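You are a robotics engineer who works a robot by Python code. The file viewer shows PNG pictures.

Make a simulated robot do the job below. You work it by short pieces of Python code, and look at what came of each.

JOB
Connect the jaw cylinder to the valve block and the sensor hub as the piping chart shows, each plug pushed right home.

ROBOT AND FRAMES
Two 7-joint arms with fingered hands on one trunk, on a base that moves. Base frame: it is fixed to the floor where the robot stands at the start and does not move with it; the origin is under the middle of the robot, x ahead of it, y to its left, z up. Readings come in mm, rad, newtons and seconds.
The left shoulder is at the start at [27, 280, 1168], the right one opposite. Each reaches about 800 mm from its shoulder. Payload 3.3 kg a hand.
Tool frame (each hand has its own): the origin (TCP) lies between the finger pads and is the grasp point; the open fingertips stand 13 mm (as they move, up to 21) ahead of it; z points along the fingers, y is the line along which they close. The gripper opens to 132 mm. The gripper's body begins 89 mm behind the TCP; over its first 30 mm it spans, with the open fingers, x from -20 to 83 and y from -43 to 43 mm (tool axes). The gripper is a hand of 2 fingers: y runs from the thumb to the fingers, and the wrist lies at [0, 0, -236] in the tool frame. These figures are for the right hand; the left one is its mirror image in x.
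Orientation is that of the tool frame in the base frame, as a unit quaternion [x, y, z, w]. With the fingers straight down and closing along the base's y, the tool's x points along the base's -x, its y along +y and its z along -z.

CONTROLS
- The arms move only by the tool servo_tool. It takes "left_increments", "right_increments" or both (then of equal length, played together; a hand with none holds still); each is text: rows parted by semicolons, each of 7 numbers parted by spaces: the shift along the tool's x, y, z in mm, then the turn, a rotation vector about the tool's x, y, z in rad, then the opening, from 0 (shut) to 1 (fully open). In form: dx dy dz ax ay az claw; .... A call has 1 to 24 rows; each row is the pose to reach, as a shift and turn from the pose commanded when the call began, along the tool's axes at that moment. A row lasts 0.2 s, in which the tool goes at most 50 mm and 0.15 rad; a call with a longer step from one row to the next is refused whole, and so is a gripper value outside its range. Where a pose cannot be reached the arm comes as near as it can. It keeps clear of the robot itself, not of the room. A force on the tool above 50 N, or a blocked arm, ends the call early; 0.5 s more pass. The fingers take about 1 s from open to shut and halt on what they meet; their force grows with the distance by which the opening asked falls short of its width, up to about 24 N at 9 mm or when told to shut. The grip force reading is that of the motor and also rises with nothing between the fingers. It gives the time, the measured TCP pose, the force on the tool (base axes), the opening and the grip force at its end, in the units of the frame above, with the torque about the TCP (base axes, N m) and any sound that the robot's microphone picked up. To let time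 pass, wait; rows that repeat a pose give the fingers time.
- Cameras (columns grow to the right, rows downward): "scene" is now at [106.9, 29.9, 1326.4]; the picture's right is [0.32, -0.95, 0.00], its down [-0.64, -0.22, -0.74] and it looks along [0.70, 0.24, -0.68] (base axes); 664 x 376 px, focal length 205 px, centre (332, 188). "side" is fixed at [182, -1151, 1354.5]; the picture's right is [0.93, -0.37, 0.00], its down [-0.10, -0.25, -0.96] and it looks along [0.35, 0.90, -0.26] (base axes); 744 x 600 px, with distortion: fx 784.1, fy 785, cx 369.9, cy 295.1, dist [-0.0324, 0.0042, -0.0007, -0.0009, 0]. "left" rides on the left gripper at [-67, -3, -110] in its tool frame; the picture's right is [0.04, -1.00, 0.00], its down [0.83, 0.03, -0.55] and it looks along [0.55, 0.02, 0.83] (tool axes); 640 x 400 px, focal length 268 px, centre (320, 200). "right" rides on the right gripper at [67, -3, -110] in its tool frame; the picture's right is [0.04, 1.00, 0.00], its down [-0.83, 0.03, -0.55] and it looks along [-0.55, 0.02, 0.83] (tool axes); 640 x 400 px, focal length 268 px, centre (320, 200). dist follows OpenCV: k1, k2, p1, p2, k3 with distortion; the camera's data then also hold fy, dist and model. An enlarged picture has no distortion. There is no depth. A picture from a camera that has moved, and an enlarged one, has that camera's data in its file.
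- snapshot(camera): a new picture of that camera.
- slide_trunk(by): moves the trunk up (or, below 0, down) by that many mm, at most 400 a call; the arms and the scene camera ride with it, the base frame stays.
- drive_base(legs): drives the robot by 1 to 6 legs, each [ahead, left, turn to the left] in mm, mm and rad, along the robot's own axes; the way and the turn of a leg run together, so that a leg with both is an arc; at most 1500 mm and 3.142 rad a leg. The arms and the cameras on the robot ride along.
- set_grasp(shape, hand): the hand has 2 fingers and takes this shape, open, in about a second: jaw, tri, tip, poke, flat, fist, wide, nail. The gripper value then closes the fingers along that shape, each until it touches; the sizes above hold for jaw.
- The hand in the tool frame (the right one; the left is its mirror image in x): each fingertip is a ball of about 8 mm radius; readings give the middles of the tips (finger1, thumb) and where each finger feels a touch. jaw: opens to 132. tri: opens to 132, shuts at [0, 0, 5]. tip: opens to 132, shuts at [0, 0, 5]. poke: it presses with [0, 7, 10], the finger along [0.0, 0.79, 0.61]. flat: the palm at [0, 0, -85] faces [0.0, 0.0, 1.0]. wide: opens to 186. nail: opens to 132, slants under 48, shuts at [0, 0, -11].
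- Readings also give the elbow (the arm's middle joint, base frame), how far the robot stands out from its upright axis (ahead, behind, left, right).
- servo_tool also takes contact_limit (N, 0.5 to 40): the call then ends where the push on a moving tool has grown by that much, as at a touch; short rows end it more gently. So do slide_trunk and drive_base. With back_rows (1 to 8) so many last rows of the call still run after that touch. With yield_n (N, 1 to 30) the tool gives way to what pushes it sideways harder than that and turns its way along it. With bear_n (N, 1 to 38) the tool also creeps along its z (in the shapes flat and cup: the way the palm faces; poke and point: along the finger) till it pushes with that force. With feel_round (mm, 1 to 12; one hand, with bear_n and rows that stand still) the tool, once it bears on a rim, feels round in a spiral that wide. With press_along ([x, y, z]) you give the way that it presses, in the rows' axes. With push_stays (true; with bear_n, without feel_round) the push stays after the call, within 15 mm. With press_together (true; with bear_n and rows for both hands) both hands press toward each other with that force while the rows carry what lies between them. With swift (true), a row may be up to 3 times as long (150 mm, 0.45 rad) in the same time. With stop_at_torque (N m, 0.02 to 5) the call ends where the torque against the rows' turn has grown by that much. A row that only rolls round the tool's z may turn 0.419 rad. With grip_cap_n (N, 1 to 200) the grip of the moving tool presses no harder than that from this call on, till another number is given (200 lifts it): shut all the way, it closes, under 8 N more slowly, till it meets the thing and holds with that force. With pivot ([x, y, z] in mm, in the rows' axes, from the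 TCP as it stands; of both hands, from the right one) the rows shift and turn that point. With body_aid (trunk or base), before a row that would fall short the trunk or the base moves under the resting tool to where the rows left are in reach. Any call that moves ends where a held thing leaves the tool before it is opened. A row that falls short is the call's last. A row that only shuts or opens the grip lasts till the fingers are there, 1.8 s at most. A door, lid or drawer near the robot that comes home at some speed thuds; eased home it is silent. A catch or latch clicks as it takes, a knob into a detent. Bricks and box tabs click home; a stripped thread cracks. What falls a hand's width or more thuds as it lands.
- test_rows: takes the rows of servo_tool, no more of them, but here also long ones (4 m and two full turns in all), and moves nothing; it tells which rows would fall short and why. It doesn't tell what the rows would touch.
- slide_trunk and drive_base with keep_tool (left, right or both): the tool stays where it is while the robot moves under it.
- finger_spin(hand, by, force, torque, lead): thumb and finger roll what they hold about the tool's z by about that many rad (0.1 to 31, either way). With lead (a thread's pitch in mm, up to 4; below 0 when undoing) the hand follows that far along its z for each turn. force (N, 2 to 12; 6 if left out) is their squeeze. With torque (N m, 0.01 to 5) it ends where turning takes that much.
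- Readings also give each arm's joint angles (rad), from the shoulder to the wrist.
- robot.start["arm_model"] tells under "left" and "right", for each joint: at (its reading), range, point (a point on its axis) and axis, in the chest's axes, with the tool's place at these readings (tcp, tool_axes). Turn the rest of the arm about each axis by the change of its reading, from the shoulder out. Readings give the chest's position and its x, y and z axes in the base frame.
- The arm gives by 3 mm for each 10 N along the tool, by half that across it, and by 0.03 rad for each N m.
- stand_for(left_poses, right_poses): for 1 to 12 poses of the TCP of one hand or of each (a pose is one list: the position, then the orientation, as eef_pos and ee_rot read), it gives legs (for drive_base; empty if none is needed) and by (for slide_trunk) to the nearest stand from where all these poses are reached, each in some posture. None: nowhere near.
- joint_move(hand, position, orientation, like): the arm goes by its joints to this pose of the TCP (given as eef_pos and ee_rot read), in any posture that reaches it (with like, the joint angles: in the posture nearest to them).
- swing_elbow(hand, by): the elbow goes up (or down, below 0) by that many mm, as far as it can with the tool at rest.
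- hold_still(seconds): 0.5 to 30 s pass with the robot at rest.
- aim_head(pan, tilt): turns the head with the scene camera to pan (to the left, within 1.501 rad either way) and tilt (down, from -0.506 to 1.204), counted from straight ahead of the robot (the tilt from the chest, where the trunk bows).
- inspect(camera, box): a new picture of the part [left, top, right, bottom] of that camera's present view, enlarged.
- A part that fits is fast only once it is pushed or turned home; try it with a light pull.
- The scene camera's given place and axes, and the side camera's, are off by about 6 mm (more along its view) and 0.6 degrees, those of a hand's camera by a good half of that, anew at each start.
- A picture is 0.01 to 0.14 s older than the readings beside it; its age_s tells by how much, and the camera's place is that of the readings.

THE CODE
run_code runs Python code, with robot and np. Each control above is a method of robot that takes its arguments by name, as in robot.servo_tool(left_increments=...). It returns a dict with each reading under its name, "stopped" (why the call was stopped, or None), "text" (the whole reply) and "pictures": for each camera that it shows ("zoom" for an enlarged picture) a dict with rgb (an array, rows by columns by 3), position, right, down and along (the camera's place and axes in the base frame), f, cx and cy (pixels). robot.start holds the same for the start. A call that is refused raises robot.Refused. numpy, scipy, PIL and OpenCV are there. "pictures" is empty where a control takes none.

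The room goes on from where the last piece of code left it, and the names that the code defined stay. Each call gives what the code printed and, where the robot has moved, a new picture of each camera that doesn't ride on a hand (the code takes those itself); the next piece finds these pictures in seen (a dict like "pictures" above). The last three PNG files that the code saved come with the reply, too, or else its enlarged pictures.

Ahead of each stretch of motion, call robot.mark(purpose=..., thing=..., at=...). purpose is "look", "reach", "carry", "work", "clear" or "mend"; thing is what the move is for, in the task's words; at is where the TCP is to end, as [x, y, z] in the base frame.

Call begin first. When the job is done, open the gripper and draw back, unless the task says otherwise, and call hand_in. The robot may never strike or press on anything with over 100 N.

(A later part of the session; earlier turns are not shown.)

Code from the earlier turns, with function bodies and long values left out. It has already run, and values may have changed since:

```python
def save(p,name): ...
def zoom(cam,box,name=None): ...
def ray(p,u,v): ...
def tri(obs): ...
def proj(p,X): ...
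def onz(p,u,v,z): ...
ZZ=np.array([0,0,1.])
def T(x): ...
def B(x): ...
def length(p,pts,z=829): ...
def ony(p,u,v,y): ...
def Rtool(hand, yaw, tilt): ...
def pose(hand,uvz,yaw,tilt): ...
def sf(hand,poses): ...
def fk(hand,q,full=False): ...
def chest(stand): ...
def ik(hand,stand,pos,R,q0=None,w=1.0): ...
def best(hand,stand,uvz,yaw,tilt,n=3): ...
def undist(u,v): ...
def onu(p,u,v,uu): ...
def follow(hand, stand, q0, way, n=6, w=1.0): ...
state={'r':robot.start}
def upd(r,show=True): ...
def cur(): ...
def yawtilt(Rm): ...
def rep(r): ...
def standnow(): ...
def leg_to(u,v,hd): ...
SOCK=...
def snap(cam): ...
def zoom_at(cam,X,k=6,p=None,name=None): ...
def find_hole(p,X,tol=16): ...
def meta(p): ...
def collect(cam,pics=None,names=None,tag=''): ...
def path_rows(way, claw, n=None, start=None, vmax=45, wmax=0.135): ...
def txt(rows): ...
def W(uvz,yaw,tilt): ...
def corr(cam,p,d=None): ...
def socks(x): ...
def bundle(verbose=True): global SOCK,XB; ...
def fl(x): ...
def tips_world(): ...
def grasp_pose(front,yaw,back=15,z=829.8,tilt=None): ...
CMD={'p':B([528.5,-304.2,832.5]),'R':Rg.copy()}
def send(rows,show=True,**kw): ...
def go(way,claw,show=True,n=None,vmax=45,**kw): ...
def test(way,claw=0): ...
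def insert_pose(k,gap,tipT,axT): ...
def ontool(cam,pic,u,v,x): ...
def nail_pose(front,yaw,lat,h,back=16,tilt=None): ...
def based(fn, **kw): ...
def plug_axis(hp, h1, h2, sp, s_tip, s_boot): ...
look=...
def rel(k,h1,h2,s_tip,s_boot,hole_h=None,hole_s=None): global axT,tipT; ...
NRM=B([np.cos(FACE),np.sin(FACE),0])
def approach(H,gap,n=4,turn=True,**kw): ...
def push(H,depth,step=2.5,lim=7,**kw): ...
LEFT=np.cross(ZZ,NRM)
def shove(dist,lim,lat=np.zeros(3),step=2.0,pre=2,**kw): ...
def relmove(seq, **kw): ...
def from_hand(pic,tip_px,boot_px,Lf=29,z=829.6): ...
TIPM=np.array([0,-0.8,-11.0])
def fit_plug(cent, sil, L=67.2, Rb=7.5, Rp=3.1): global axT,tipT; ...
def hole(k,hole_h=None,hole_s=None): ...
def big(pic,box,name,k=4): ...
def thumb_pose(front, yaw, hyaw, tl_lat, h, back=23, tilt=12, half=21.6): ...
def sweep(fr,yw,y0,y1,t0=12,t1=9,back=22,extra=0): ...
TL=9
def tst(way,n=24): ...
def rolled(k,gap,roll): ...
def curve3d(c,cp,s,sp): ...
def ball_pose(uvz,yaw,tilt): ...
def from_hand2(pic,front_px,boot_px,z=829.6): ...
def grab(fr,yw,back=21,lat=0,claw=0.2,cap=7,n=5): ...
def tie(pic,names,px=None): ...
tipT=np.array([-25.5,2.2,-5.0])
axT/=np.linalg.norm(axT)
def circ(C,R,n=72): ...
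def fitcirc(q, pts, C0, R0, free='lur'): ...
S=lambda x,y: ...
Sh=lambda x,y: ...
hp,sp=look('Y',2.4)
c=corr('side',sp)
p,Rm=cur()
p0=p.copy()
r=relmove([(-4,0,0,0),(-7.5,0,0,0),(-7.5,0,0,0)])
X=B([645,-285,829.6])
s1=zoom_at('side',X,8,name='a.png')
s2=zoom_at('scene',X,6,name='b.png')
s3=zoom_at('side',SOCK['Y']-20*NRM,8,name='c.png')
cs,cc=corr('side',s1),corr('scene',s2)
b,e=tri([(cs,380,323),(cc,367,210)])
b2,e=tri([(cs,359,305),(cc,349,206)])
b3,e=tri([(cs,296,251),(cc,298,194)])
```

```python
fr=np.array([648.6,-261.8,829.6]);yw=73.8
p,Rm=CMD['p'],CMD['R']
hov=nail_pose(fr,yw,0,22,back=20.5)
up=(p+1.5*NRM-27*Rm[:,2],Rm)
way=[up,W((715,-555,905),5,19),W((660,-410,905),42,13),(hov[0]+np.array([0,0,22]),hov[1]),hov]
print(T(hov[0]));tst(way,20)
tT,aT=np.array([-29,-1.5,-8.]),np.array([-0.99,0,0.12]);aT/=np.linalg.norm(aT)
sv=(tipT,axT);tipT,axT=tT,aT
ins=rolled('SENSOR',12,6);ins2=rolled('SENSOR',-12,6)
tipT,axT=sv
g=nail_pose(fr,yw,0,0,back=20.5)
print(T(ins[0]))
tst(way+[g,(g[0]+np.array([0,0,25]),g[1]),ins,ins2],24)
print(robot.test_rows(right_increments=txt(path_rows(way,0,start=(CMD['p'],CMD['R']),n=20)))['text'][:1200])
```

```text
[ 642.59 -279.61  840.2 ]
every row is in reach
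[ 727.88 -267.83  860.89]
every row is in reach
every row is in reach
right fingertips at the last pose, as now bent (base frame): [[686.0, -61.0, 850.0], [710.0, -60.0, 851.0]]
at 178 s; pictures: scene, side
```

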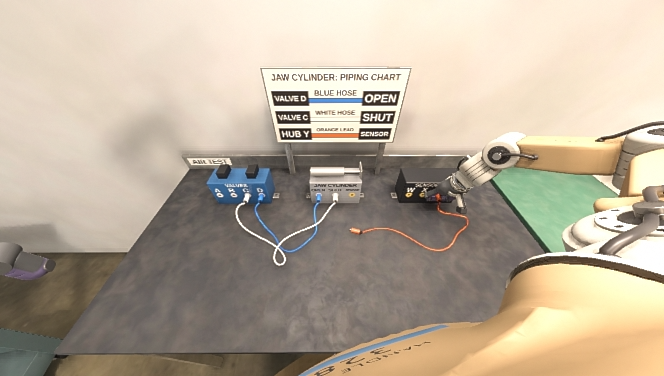

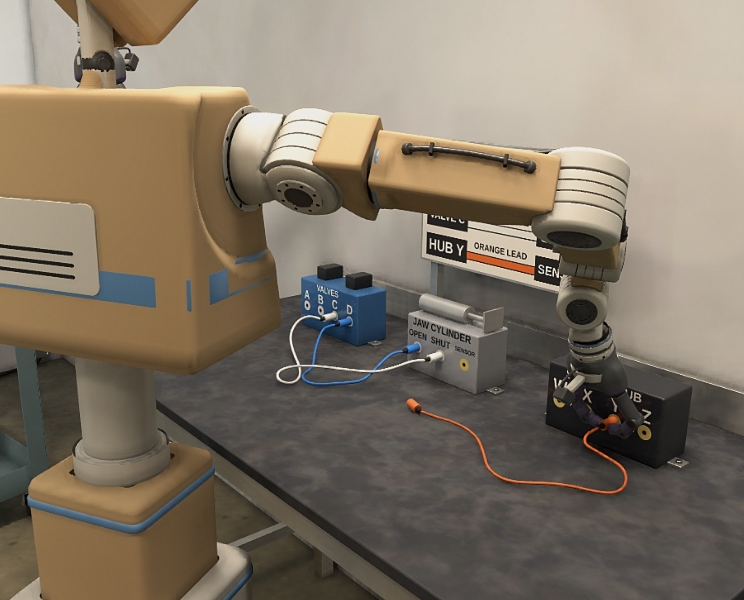

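```python
robot.mark(purpose='clear',thing='orange plug in HUB Y',at=fl(up[0]))
r=relmove([(1.2,0,0,0.11),(1.2,0,0,0.17)])
r=go([up],0.175,n=4,contact_limit=8)
if not r['stopped']:
    robot.mark(purpose='reach',thing='second orange plug',at=fl(hov[0]))
    r=go(way[1:],(0.18,0.2),n=17)
    hp=zoom('right',[160,100,440,275],'a.png')
    s3=zoom_at('side',SOCK['Y']-20*NRM,8,name='b.png');print(proj(corr('side',s3),SOCK['Y']-38*NRM))
    s1=zoom_at('side',B(fr),8,name='c.png')
```

```text
t 179.2 stop None tcp [ 752.78 -573.8   856.  ] yaw/tilt/roll [-2.07 21.58  0.22] F [-0.28  0.41 -0.3 ] w 23.0 gf 0.0
  tips [[-0.5, 20.0, -10.6], [-0.1, -20.2, -11.2]] q [0.77, 1.494, -1.229, 1.642, -0.789, -0.304, 0.578]
   ["right joints allow a turn about the tool's z of: [2.443, -3.491]"]
  meas-cmd [-1.91  1.15 -1.76] [-0. -1. -2.]
t 180.8 stop None tcp [ 745.03 -574.87  882.1 ] yaw/tilt/roll [-2.07 21.58  0.22] F [ 0.47 -0.48 -0.4 ] w 22.9 gf 0.0
  tips [[-0.5, 20.0, -10.6], [-0.1, -20.2, -11.2]] q [0.792, 1.557, -1.197, 1.733, -0.853, -0.304, 0.623]
   ["right joints allow a turn about the tool's z of: [2.269, -3.491]"]
  meas-cmd [-0.06 -0.15 -0.77] [-0. -1. -2.]
t 184.6 stop None tcp [ 640.89 -279.78  840.6 ] yaw/tilt/roll [73.93  9.41 -0.22] F [ 0.03 -0.54 -0.5 ] w 25.2 gf 0.0
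  tips [[0.3, 21.4, -11.0], [-0.4, -22.1, -10.5]] q [1.227, 0.843, -1.569, 1.758, -1.18, -0.295, 0.035]
   ["right joints allow a turn about the tool's z of: [2.967, -3.142]"]
  meas-cmd [-1.7  -0.17  0.4 ] [ 6. -6.  2.]
[302.41 331.03]
at 185 s; pictures: scene, side, a.png, b.png, c.png
```

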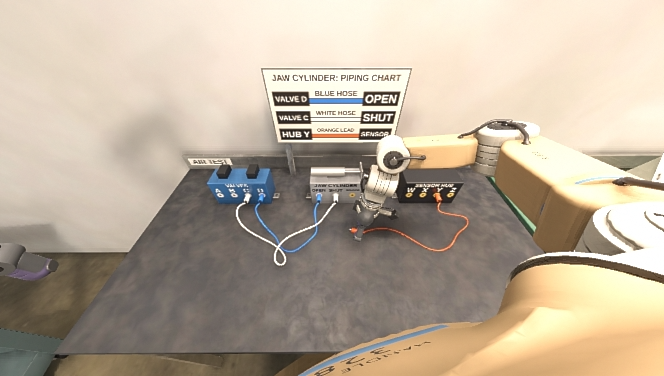

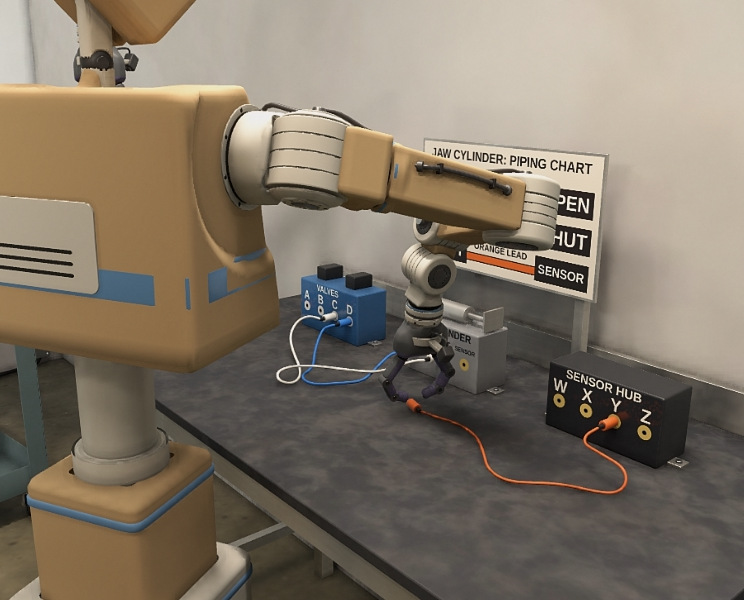

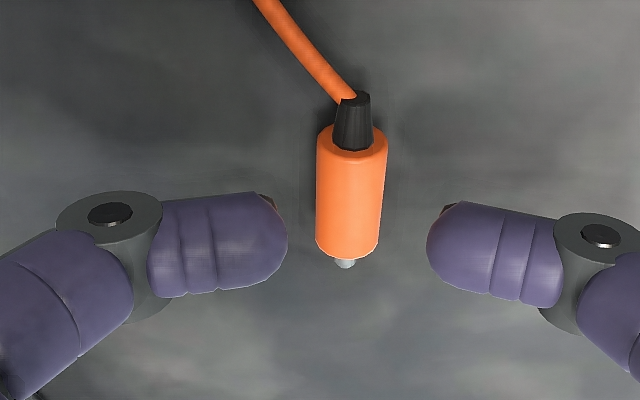

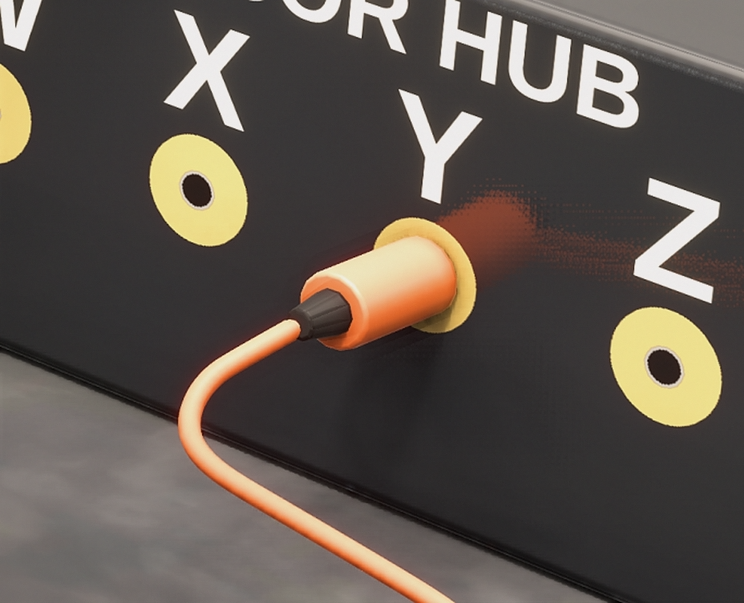

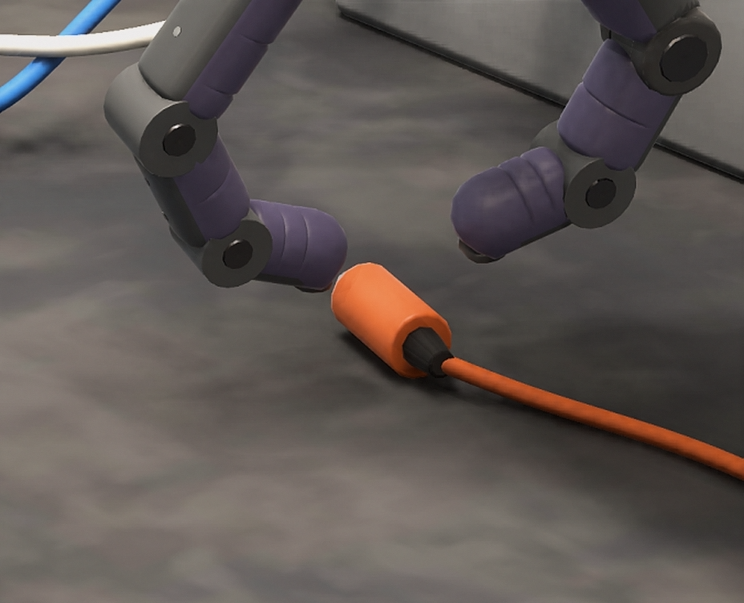

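```python
fr2,yw2=from_hand2(hp,(345,263),(356,98))
print(fr,yw)
p,Rm=cur()
tips=np.array(state['r']['right_fingertips']);print(T(p+Rm@tips.mean(0)))
h=corr('right',hp)
print([proj(h,p+Rm@t) for t in tips])
cs=corr('side',s1);print([proj(cs,p+Rm@t) for t in tips])
print(T(nail_pose(fr2,yw2,0,0,back=20.5)[0]),T(p))
```

```text
front [ 652.07 -264.13  829.6 ] yaw 72.0 len 45.5
[ 648.6 -261.8  829.6] 73.8
[ 640.72 -281.51  851.21]
[array([493.68, 248.37]), array([259.52, 242.6 ])]
[array([307.35, 255.17]), array([493.46, 222.15])]
[ 645.49 -281.74  818.2 ] [ 640.89 -279.78  840.6 ]
at 185 s; pictures: none, as the robot has not moved
```

```python
m=T(onz(h,357,237,851.2));print('tips seen',m,'read',T(p+Rm@tips.mean(0)))
for x in (288,427): print(T(onz(h,x,240,851.2)))
big(hp,[230,170,490,310],'a.png',3)
```

```text
tips seen [ 643.71 -284.44  851.2 ] read [ 640.72 -281.51  851.21]
[ 656.31 -286.65  851.2 ]
[ 631.37 -280.72  851.2 ]
at 185 s; pictures: a.png
```

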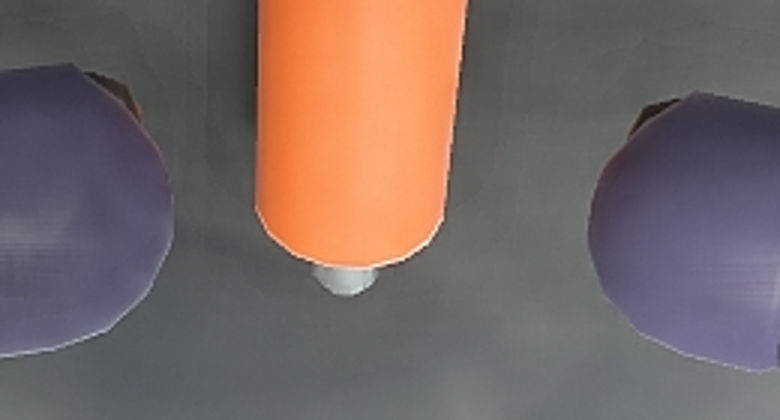

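```python
fr=np.array([649.2,-261.8,829.6]);yw=73.0
g=nail_pose(fr,yw,0,0,back=20.5)
robot.mark(purpose='reach',thing='second orange plug',at=fl(g[0]))
r=grab(fr,yw,back=20.5,lat=0,n=5,cap=7,claw=0.2)
hp=zoom('right',[160,100,440,275],'a.png')
s1=zoom_at('side',B(fr),8,name='b.png')
```

```text
t 185.9 stop None tcp [ 642.79 -279.48  818.2 ] yaw/tilt/roll [72.97  9.25  0.02] F [0.54 0.35 0.  ] w 25.7 gf 0.1
  tips [[0.3, 21.4, -11.0], [-0.4, -22.1, -10.5]] q [1.178, 0.822, -1.581, 1.693, -1.122, -0.311, -0.009]
   ['right_touch: [[4.6, 16.1, -3.1], -]', "right joints allow a turn about the tool's z of: [3.142, -3.142]"]
  meas-cmd [-1.85 -0.12  0.  ] [ 4. -1. -0.]
t 187.6 stop None tcp [ 642.8  -278.53  815.9 ] yaw/tilt/roll [72.97  9.25  0.02] F [-1.3  -0.09  3.1 ] w 13.6 gf 7.0
  tips [[0.4, 12.5, -12.4], [-0.7, -14.9, -12.9]] q [1.175, 0.817, -1.583, 1.684, -1.115, -0.312, -0.014]
   ['right_mean force: [0.01, -0.12, 3.33]', 'right_touch: [[1.8, 8.4, -10.4], [1.7, -9.1, -11.8]]', "right joints allow a turn about the tool's z of: [3.142, -3.142]"]
  meas-cmd [0. 0. 0.] [0. 0. 0.]
at 188 s; pictures: scene, side, a.png, b.png
```

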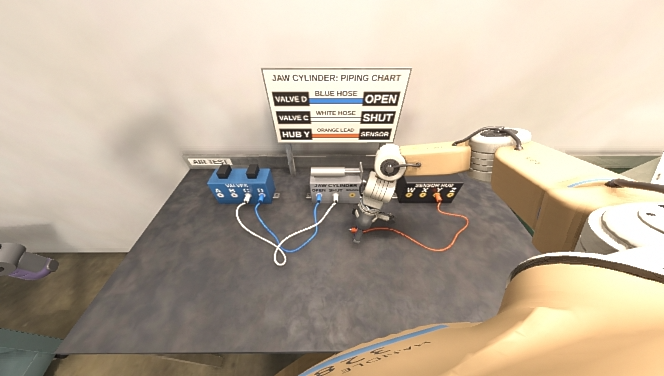

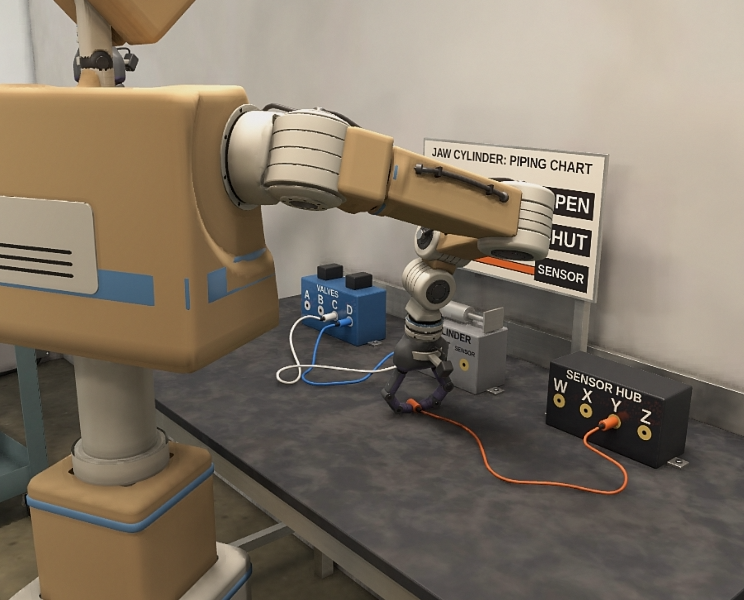

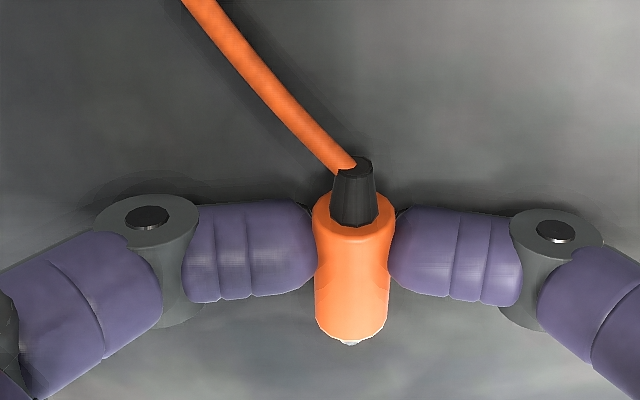

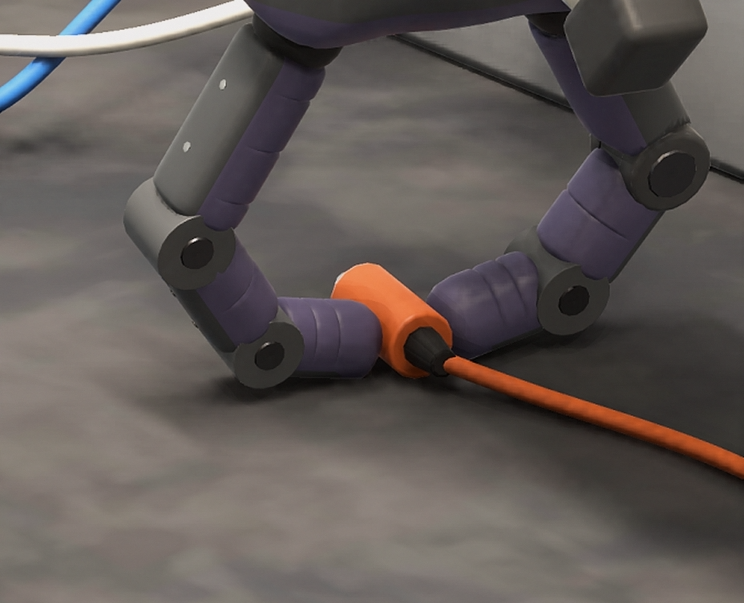

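```python
p,Rm=cur()
tipT=Rm.T@(B(fr+9*np.array([np.cos(np.radians(yw)),np.sin(np.radians(yw)),0]))-p);axT=Rm.T@B([np.cos(np.radians(yw)),np.sin(np.radians(yw)),0.02]);axT/=np.linalg.norm(axT)
print(tipT,axT)
ins=rolled('SENSOR',14,6)
robot.mark(purpose='carry',thing='second orange plug to SENSOR',at=fl(ins[0]))
r=relmove([(0,0,4,0),(0,0,11,0),(0,0,19,0),(0,0,26,0)])
hp=zoom('right',[160,100,440,275],'a.png')
p,Rm=cur();X=p+Rm@tipT
s1=zoom_at('side',X,8,name='b.png');s2=zoom_at('scene',X,6,name='c.png')
for cam,q in (('right',hp),('side',s1),('scene',s2)):
    c=corr(cam,q);print(cam,proj(c,X),proj(c,X-47*Rm@axT))
```

```text
[-28.72  -1.21  -9.2 ] [-0.99  0.    0.14]
t 188.8 stop None tcp [ 643.39 -279.57  840.9 ] yaw/tilt/roll [72.8   9.41 -0.13] F [-0.29 -0.22 -0.5 ] w 11.0 gf 3.4
  tips [[0.0, 11.9, -10.9], [0.0, -15.3, -12.1]] q [1.223, 0.843, -1.555, 1.756, -1.192, -0.293, 0.049]
   ['right_touch: [[0.3, 6.0, -10.3], [1.0, -9.7, -10.8]]', "right joints allow a turn about the tool's z of: [2.967, -3.142]"]
  meas-cmd [ 0.6  -1.05 -1.  ] [ 2. -3. -3.]
right [364.91 337.74] [375.3  159.12]
side [360.42 298.2 ] [461.63 384.29]
scene [338.93 201.  ] [424.08 222.83]
at 189 s; pictures: scene, side, a.png, b.png, c.png
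```

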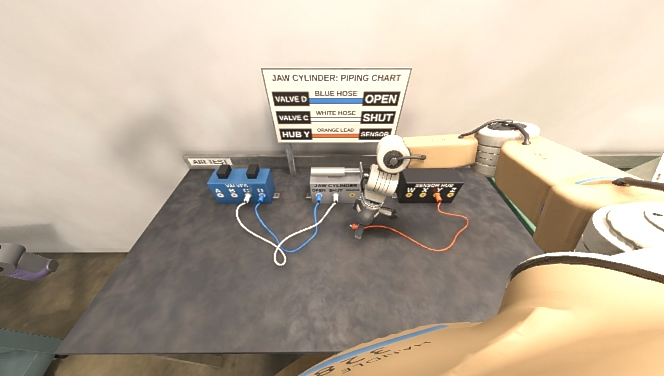

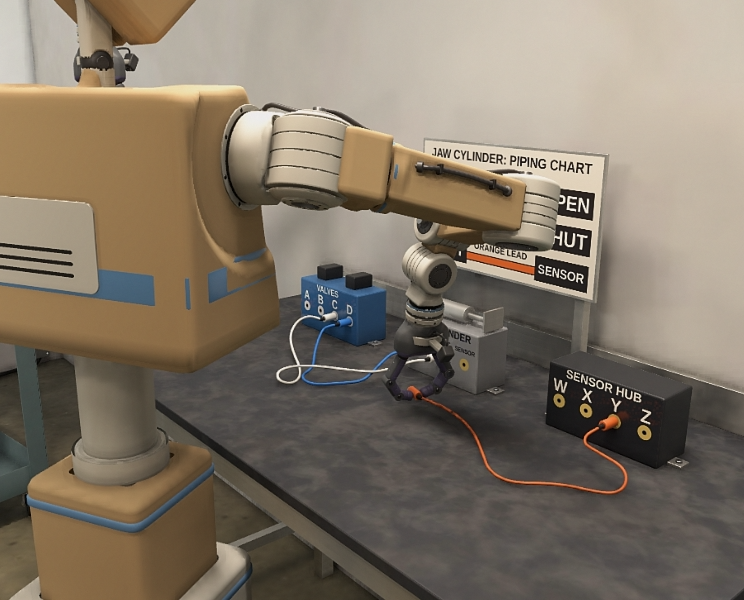

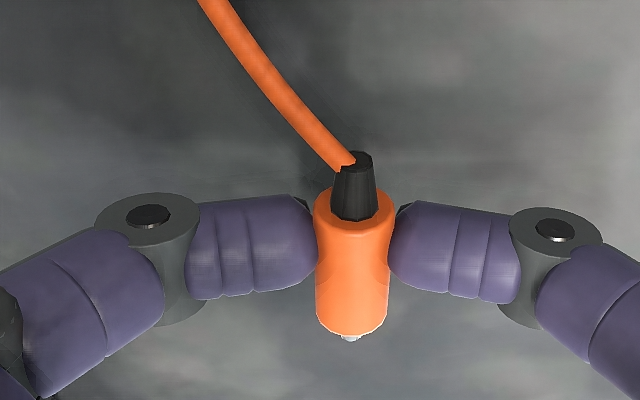

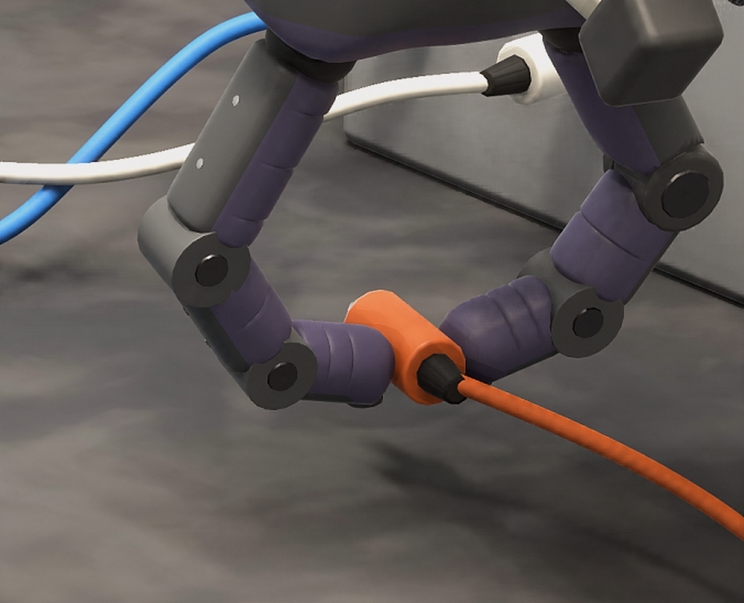

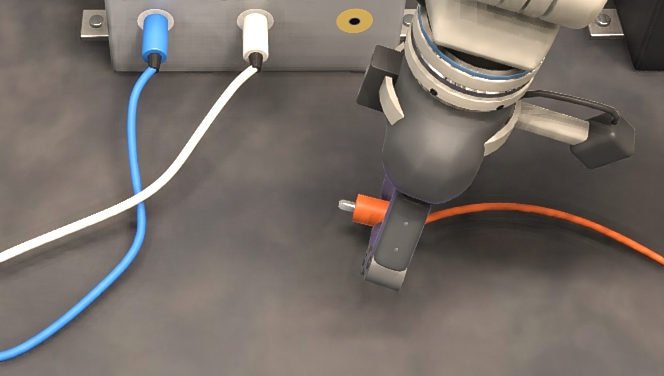

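```python
H=SOCK['SENSOR']
w2=rolled('SENSOR',45,6);w3=rolled('SENSOR',12,6)
way=[W((655,-282,853),40,9),w2,w3]
print(T(w2[0]),T(w3[0]))
if tst(way,16):
    r=go(way,0,n=17,grip_cap_n=10)
    hp,sp=look('SENSOR',2.4)
    p,Rm=cur();sc=zoom_at('scene',p+Rm@tipT,6,name='c.png')
```

```text
[ 695.57 -267.54  859.15] [ 728.57 -267.93  859.15]
every row is in reach
t 192.7 stop None tcp [ 729.94 -267.85  858.2 ] yaw/tilt/roll [-0.39  8.57  5.96] F [ 1.83  0.12 -0.7 ] w 10.5 gf 4.1
  tips [[0.0, 11.9, -10.9], [0.3, -15.1, -10.9]] q [1.309, 0.714, -1.55, 1.414, -1.222, -0.274, 1.148]
   ['right_touch: [[0.0, 6.3, -11.2], [0.1, -8.2, -10.8]]', "right joints allow a turn about the tool's z of: [1.92, -4.538]"]
  meas-cmd [ 1.38  0.08 -0.95] [-1. -7.  5.]
right pred tip [320.94 259.54] pred boot [334.43 -46.02] pred hole [318.49 293.07] found None
side pred tip [427.92 276.68] pred boot [207.38 349.27] pred hole [463.01 262.97] found None
at 193 s; pictures: scene, side, a.png, b.png, c.png
```

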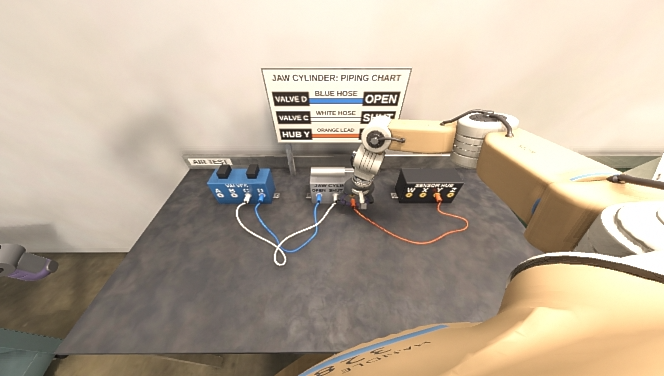

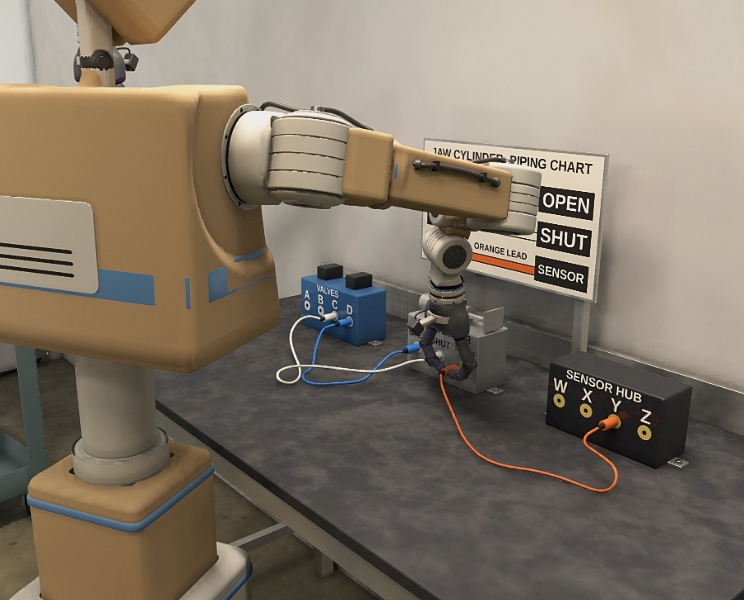

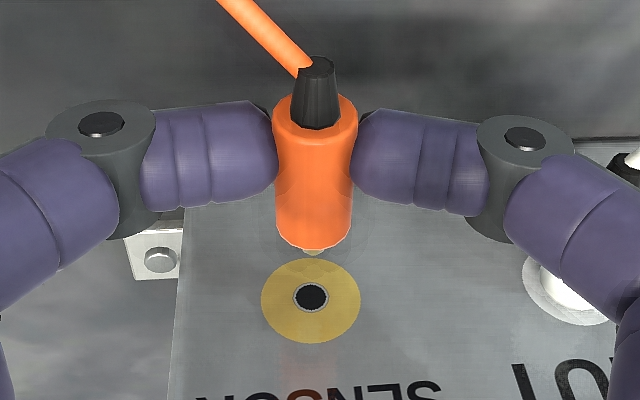

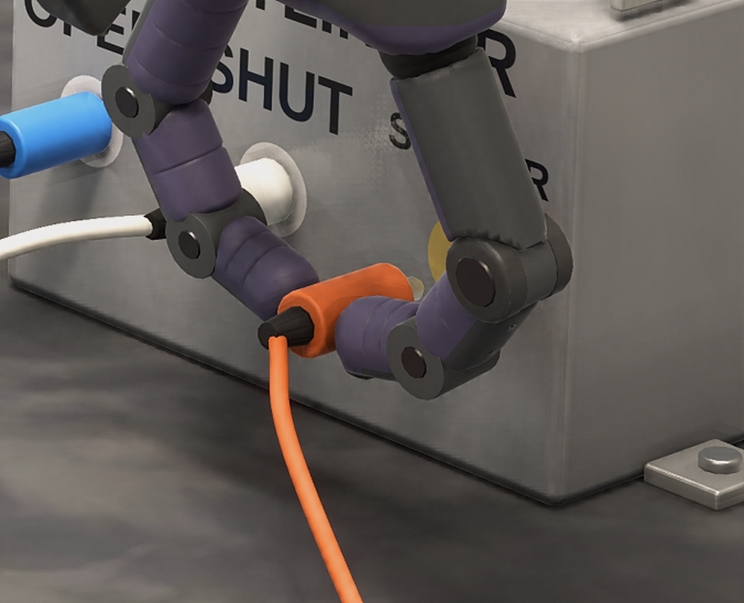

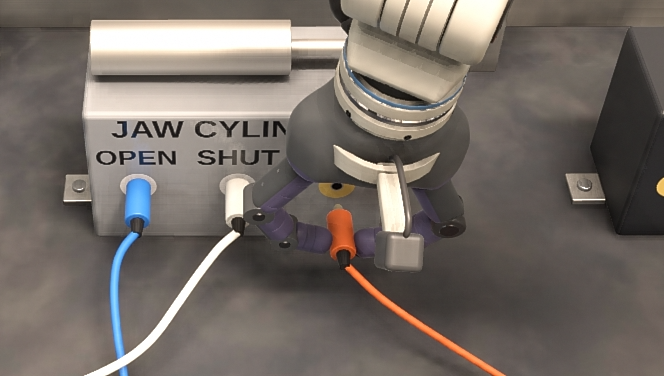

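```python
big(hp,[230,40,400,350],'a.png',3)
big(sp,[240,200,480,400],'b.png',3)
big(sc,[280,160,400,290],'c.png',6)
```

```text
at 193 s; pictures: a.png, b.png, c.png
```

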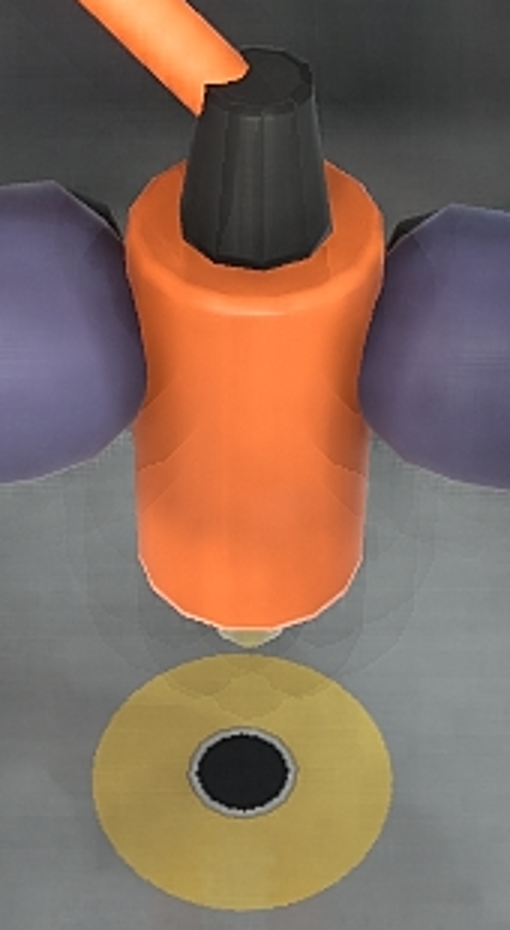

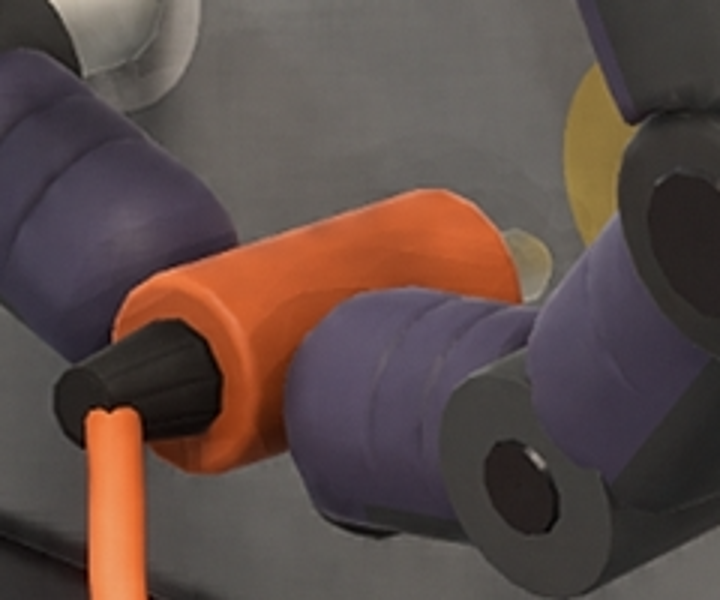

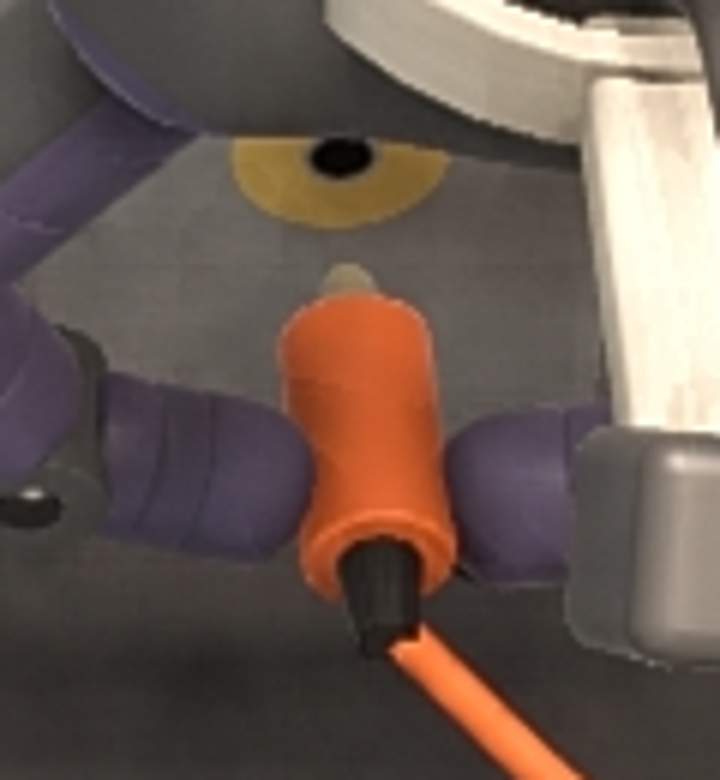

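```python
Sh=lambda x,y:(230+x/3,40+y/3);S=lambda x,y:(240+x/3,200+y/3);Sc=lambda x,y:(280+x/6,160+y/6)
hp2,dsh=tie(hp,['SENSOR'],px={'SENSOR':Sh(243,772)})
h2=corr('right',hp2);cs=corr('side',sp);cc=corr('scene',sc)
fitcirc(h2,[Sh(93,780),Sh(392,782),Sh(243,653),Sh(243,910),Sh(135,870),Sh(350,870)],H,11,'lur')
fitcirc(cs,[S(565,150),S(600,63),S(588,245),S(574,100)],H,11,'l')
print('scene hole',proj(cc,H),Sc(341,156))
cent=[('right',hp2,0,Sh(260,80),0.3),('side',sp,0,S(87,408),0.3),('right',hp2,10,Sh(256,228),0.4),('side',sp,10,S(185,372),0.4),('side',sp,44,S(522,266),0.6)]
sil=[('right',hp2,Sh(137,540),'b'),('right',hp2,Sh(365,540),'b'),('right',hp2,Sh(127,240),'b'),('right',hp2,Sh(384,240),'b'),('side',sp,S(240,246),'b'),('side',sp,S(400,196),'b'),('side',sp,S(280,456),'b')]
fit_plug(cent,sil,L=47)
p,Rm=cur();X=p+Rm@tipT;print('tip-H',T(X-H),'axis',T(Rm@axT))
print('scene tip',proj(cc,X-3*Rm@axT),Sc(349,288),'boot',proj(cc,X-47*Rm@axT),Sc(387,635))
```

```text
tie ['SENSOR'] [-0.49  1.57 -0.58] [0.21 0.36 0.49] [ 0. -0.]
{'l': np.float64(-0.03), 'u': np.float64(0.16), 'r': np.float64(-0.26)} [-0.04 -0.01  0.03  0.06  0.01 -0.05]
{'l': np.float64(-0.58)} [ 0.07  0.02 -0.28  0.14]
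scene hole [336.52 187.44] (336.8333333333333, 186.0)
tip [ 755.44 -270.56  869.75] yaw 0.1 pitch 0.2 R 7.37 res [-0.1 -0.8  1.  -0.3  0.1 -0.8  0.9  0.3 -0.3 -0.2 -0.1  0.1 -0.8 -1.5  1.  -0.   1.1 -0.4]
tipT [-26.98  -1.32  -7.84] axT [-0.99  0.01  0.15]
tip-H [-12.23   0.44  -2.36] axis [1. 0. 0.]
scene tip [337.63 209.09] (338.1666666666667, 208.0) boot [344.18 267.44] (344.5, 265.8333333333333)
at 193 s; pictures: none, as the robot has not moved
```

```python
r=approach(H+0.2*ZZ-0.2*LEFT,2.0,n=4,contact_limit=5)
hp,sp=look('SENSOR',2.4)
p,Rm=cur();sc=zoom_at('scene',p+Rm@tipT,6,name='c.png')
big(hp,[230,40,400,350],'a.png',3)
big(sp,[240,200,480,400],'b.png',3)
```

```text
t 193.8 stop None tcp [ 738.88 -269.51  861.1 ] yaw/tilt/roll [-1.25  7.8   5.9 ] F [ 0.67  0.41 -0.5 ] w 10.5 gf 4.3
  tips [[0.0, 11.9, -10.9], [0.3, -15.1, -10.9]] q [1.325, 0.695, -1.548, 1.342, -1.229, -0.241, 1.117]
   ['right_touch: [[0.1, 5.8, -11.5], [-0.6, -9.6, -11.6]]', "right joints allow a turn about the tool's z of: [1.92, -4.538]"]
  meas-cmd [ 0.1 -1.3 -0.7] [-2.  2.  5.]
right pred tip [321.2  259.88] pred boot [325.02 -57.29] pred hole [328.67 268.43] found None
side pred tip [426.24 275.14] pred boot [206.34 341.86] pred hole [430.94 270.88] found None
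at 194 s; pictures: scene, side, c.png, a.png, b.png
```

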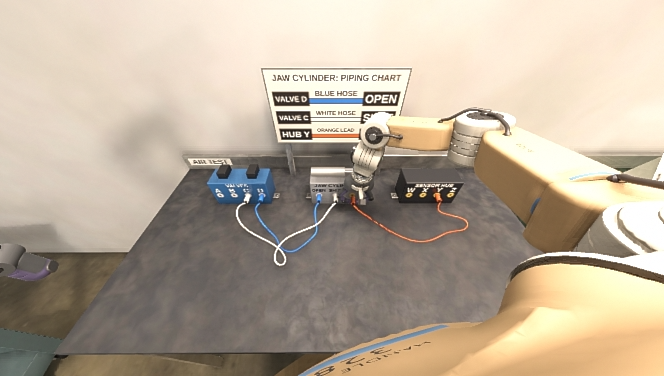

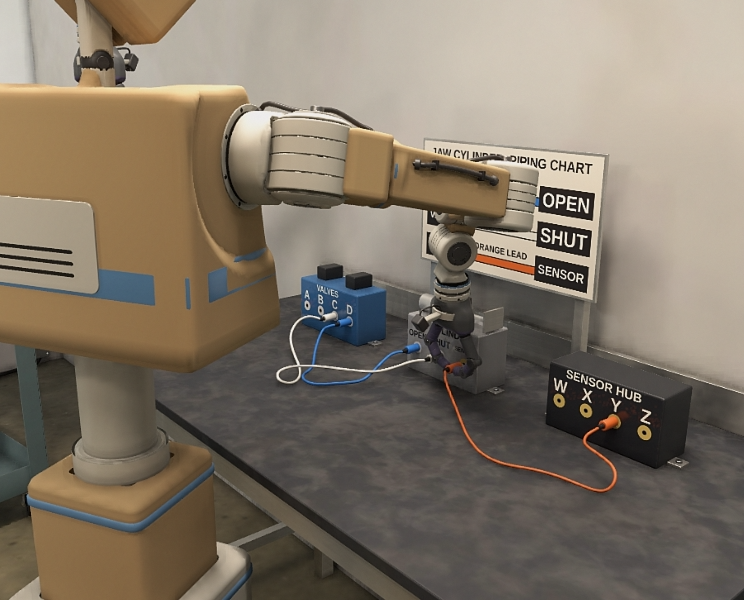

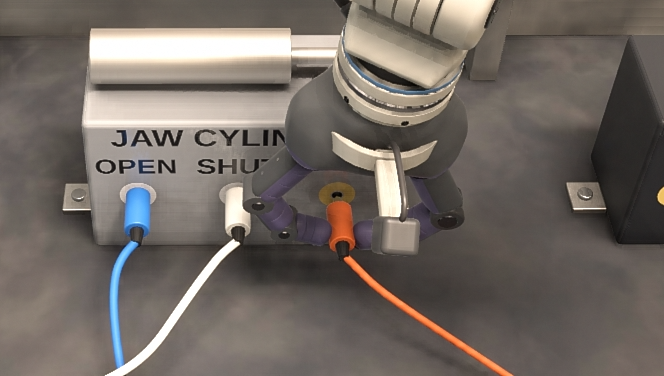

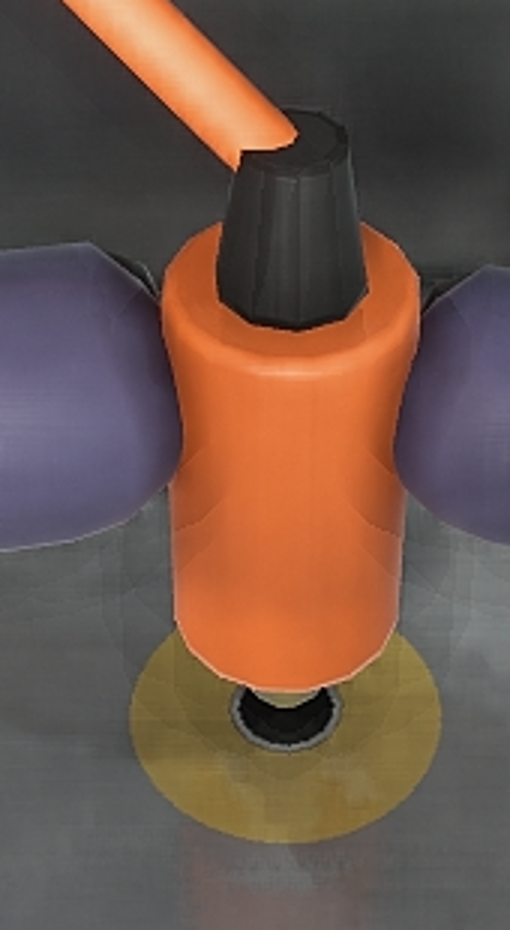

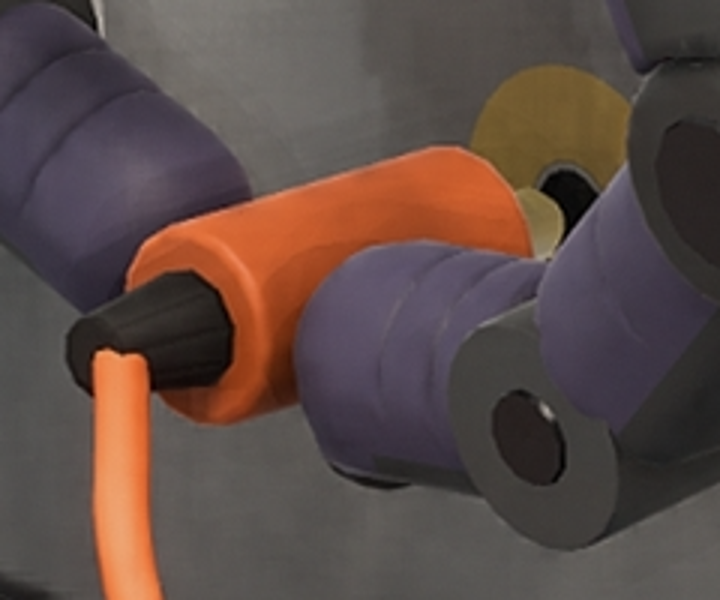

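```python
p,Rm=cur()
robot.mark(purpose='work',thing='orange plug into SENSOR',at=fl(p+11*NRM))
r=shove(7,4.5,lat=0.3*ZZ,step=1.5,pre=0)
hp,sp=look('SENSOR',2.4)
big(hp,[230,40,400,350],'a.png',3)
big(sp,[240,200,480,400],'b.png',3)
```

```text
t 195.3 stop None tcp [ 746.32 -267.81  861.5 ] yaw/tilt/roll [-1.25  7.8   5.9 ] F [-4.11  0.65 -0.7 ] w 10.4 gf 9.5
  tips [[0.0, 11.9, -10.9], [0.3, -14.9, -12.4]] q [1.33, 0.682, -1.552, 1.304, -1.225, -0.229, 1.089]
   ['right_touch: [[-0.1, 5.7, -11.6], [0.1, -8.3, -11.2]]', "right joints allow a turn about the tool's z of: [2.094, -4.538]"]
  meas-cmd [ 0.54  0.48 -0.6 ] [-2.  2.  5.]
  tip depth 4.262767829511193
right pred tip [320.7  258.85] pred boot [332.15 -42.58] pred hole [319.97 243.34] found None
side pred tip [428.   279.96] pred boot [209.61 346.02] pred hole [415.04 287.08] found None
at 195 s; pictures: scene, side, a.png, b.png
```

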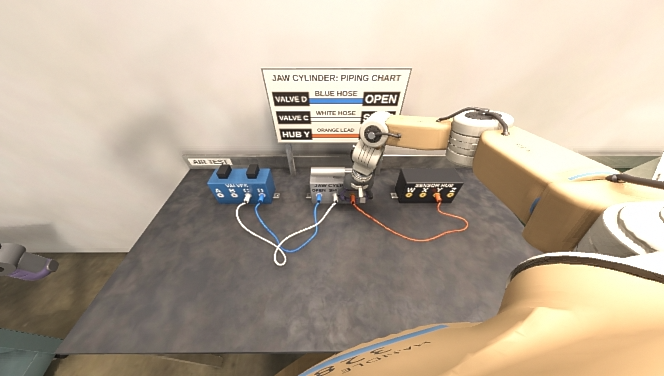

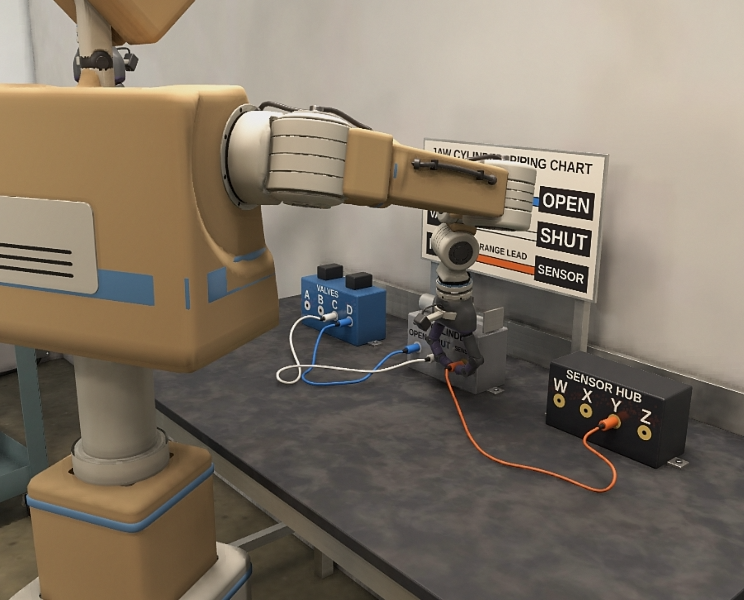

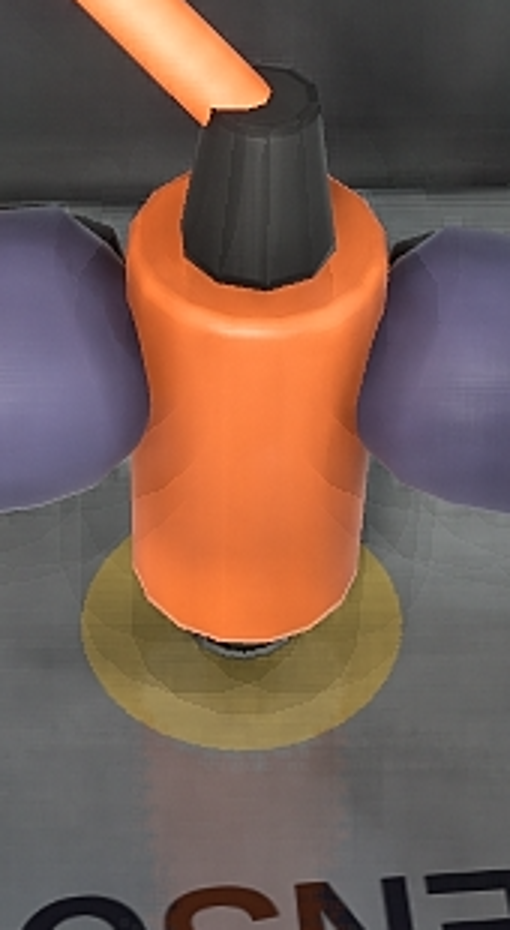

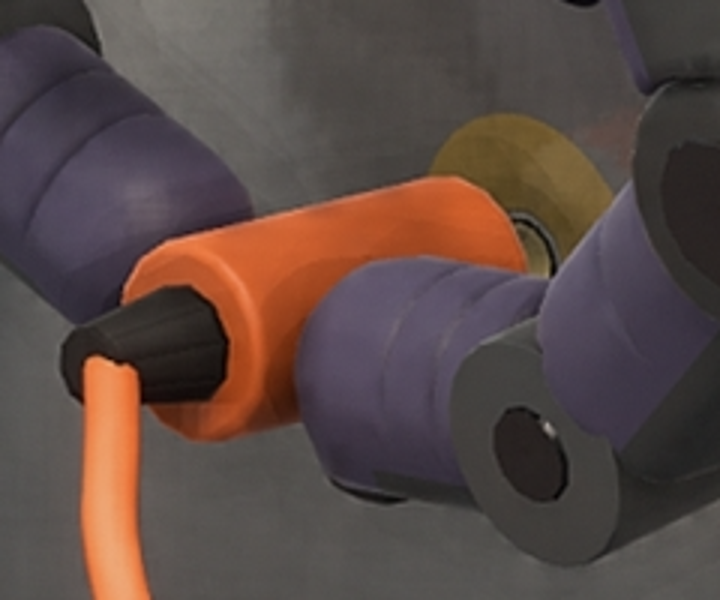

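```python
h=corr('right',hp);cs=corr('side',sp)
x=fitcirc(h,[Sh(81,625),Sh(402,622),Sh(243,750),Sh(130,718),Sh(352,718),Sh(120,545)],H,10.75,'lu')
hp2,dsh=tie(hp,['SENSOR'],px={'SENSOR':proj(h,H+x[0]*LEFT+x[1]*ZZ)});h2=corr('right',hp2)
b,e=tri([(h2,*Sh(266,100)),(cs,*S(94,365))]);print('boot',T(b-H),e)
b,e=tri([(h2,*Sh(258,248)),(cs,*S(192,343))]);print('rear',T(b-H),e)
print(proj(cs,H),S(520,258))
```

```text
{'l': np.float64(-2.02), 'u': np.float64(0.75)} [ 0.08  0.2  -0.1   0.13  0.1   0.13]
tie ['SENSOR'] [-0.41  1.9  -0.35] [0.33 0.3  0.51] [ 0. -0.]
boot [-44.3    0.99   2.19] [0.23 0.23]
rear [-34.1   0.8   1.6] [0.02 0.02]
[415.04 287.08] (413.33333333333337, 286.0)
at 195 s; pictures: none, as the robot has not moved
```

```python
r=shove(11,16,lat=-1.9*ZZ-0.5*LEFT,step=1.5,pre=2,grip_cap_n=22)
hp,sp=look('SENSOR',2.4)
c=corr('side',sp);print('home boot',proj(c,H-38*NRM))
```

```text
t 197.6 stop None tcp [ 752.74 -268.2   858.1 ] yaw/tilt/roll [-1.26  7.67  5.8 ] F [-12.41  -2.34   2.  ] w 8.9 gf 21.6
  tips [[0.0, 11.2, -11.9], [-0.5, -12.4, -11.9]] q [1.33, 0.661, -1.559, 1.234, -1.21, -0.209, 1.045]
   ['right_touch: [[-0.1, 6.8, -11.3], [0.4, -7.8, -11.5]]', "right joints allow a turn about the tool's z of: [2.094, -4.538]", 'heard: snap']
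  meas-cmd [-4.03  0.73 -2.1 ] [-3.  4.  5.]
  tip depth 10.710091576218595
right pred tip [320.75 259.78] pred boot [330.61 -47.65] pred hole [323.51 235.59] found None
side pred tip [424.94 280.36] pred boot [207.98 345.79] pred hole [391.34 278.78] found None
home boot [268.64 317.49]
at 198 s; pictures: scene, side, a.png, b.png
```

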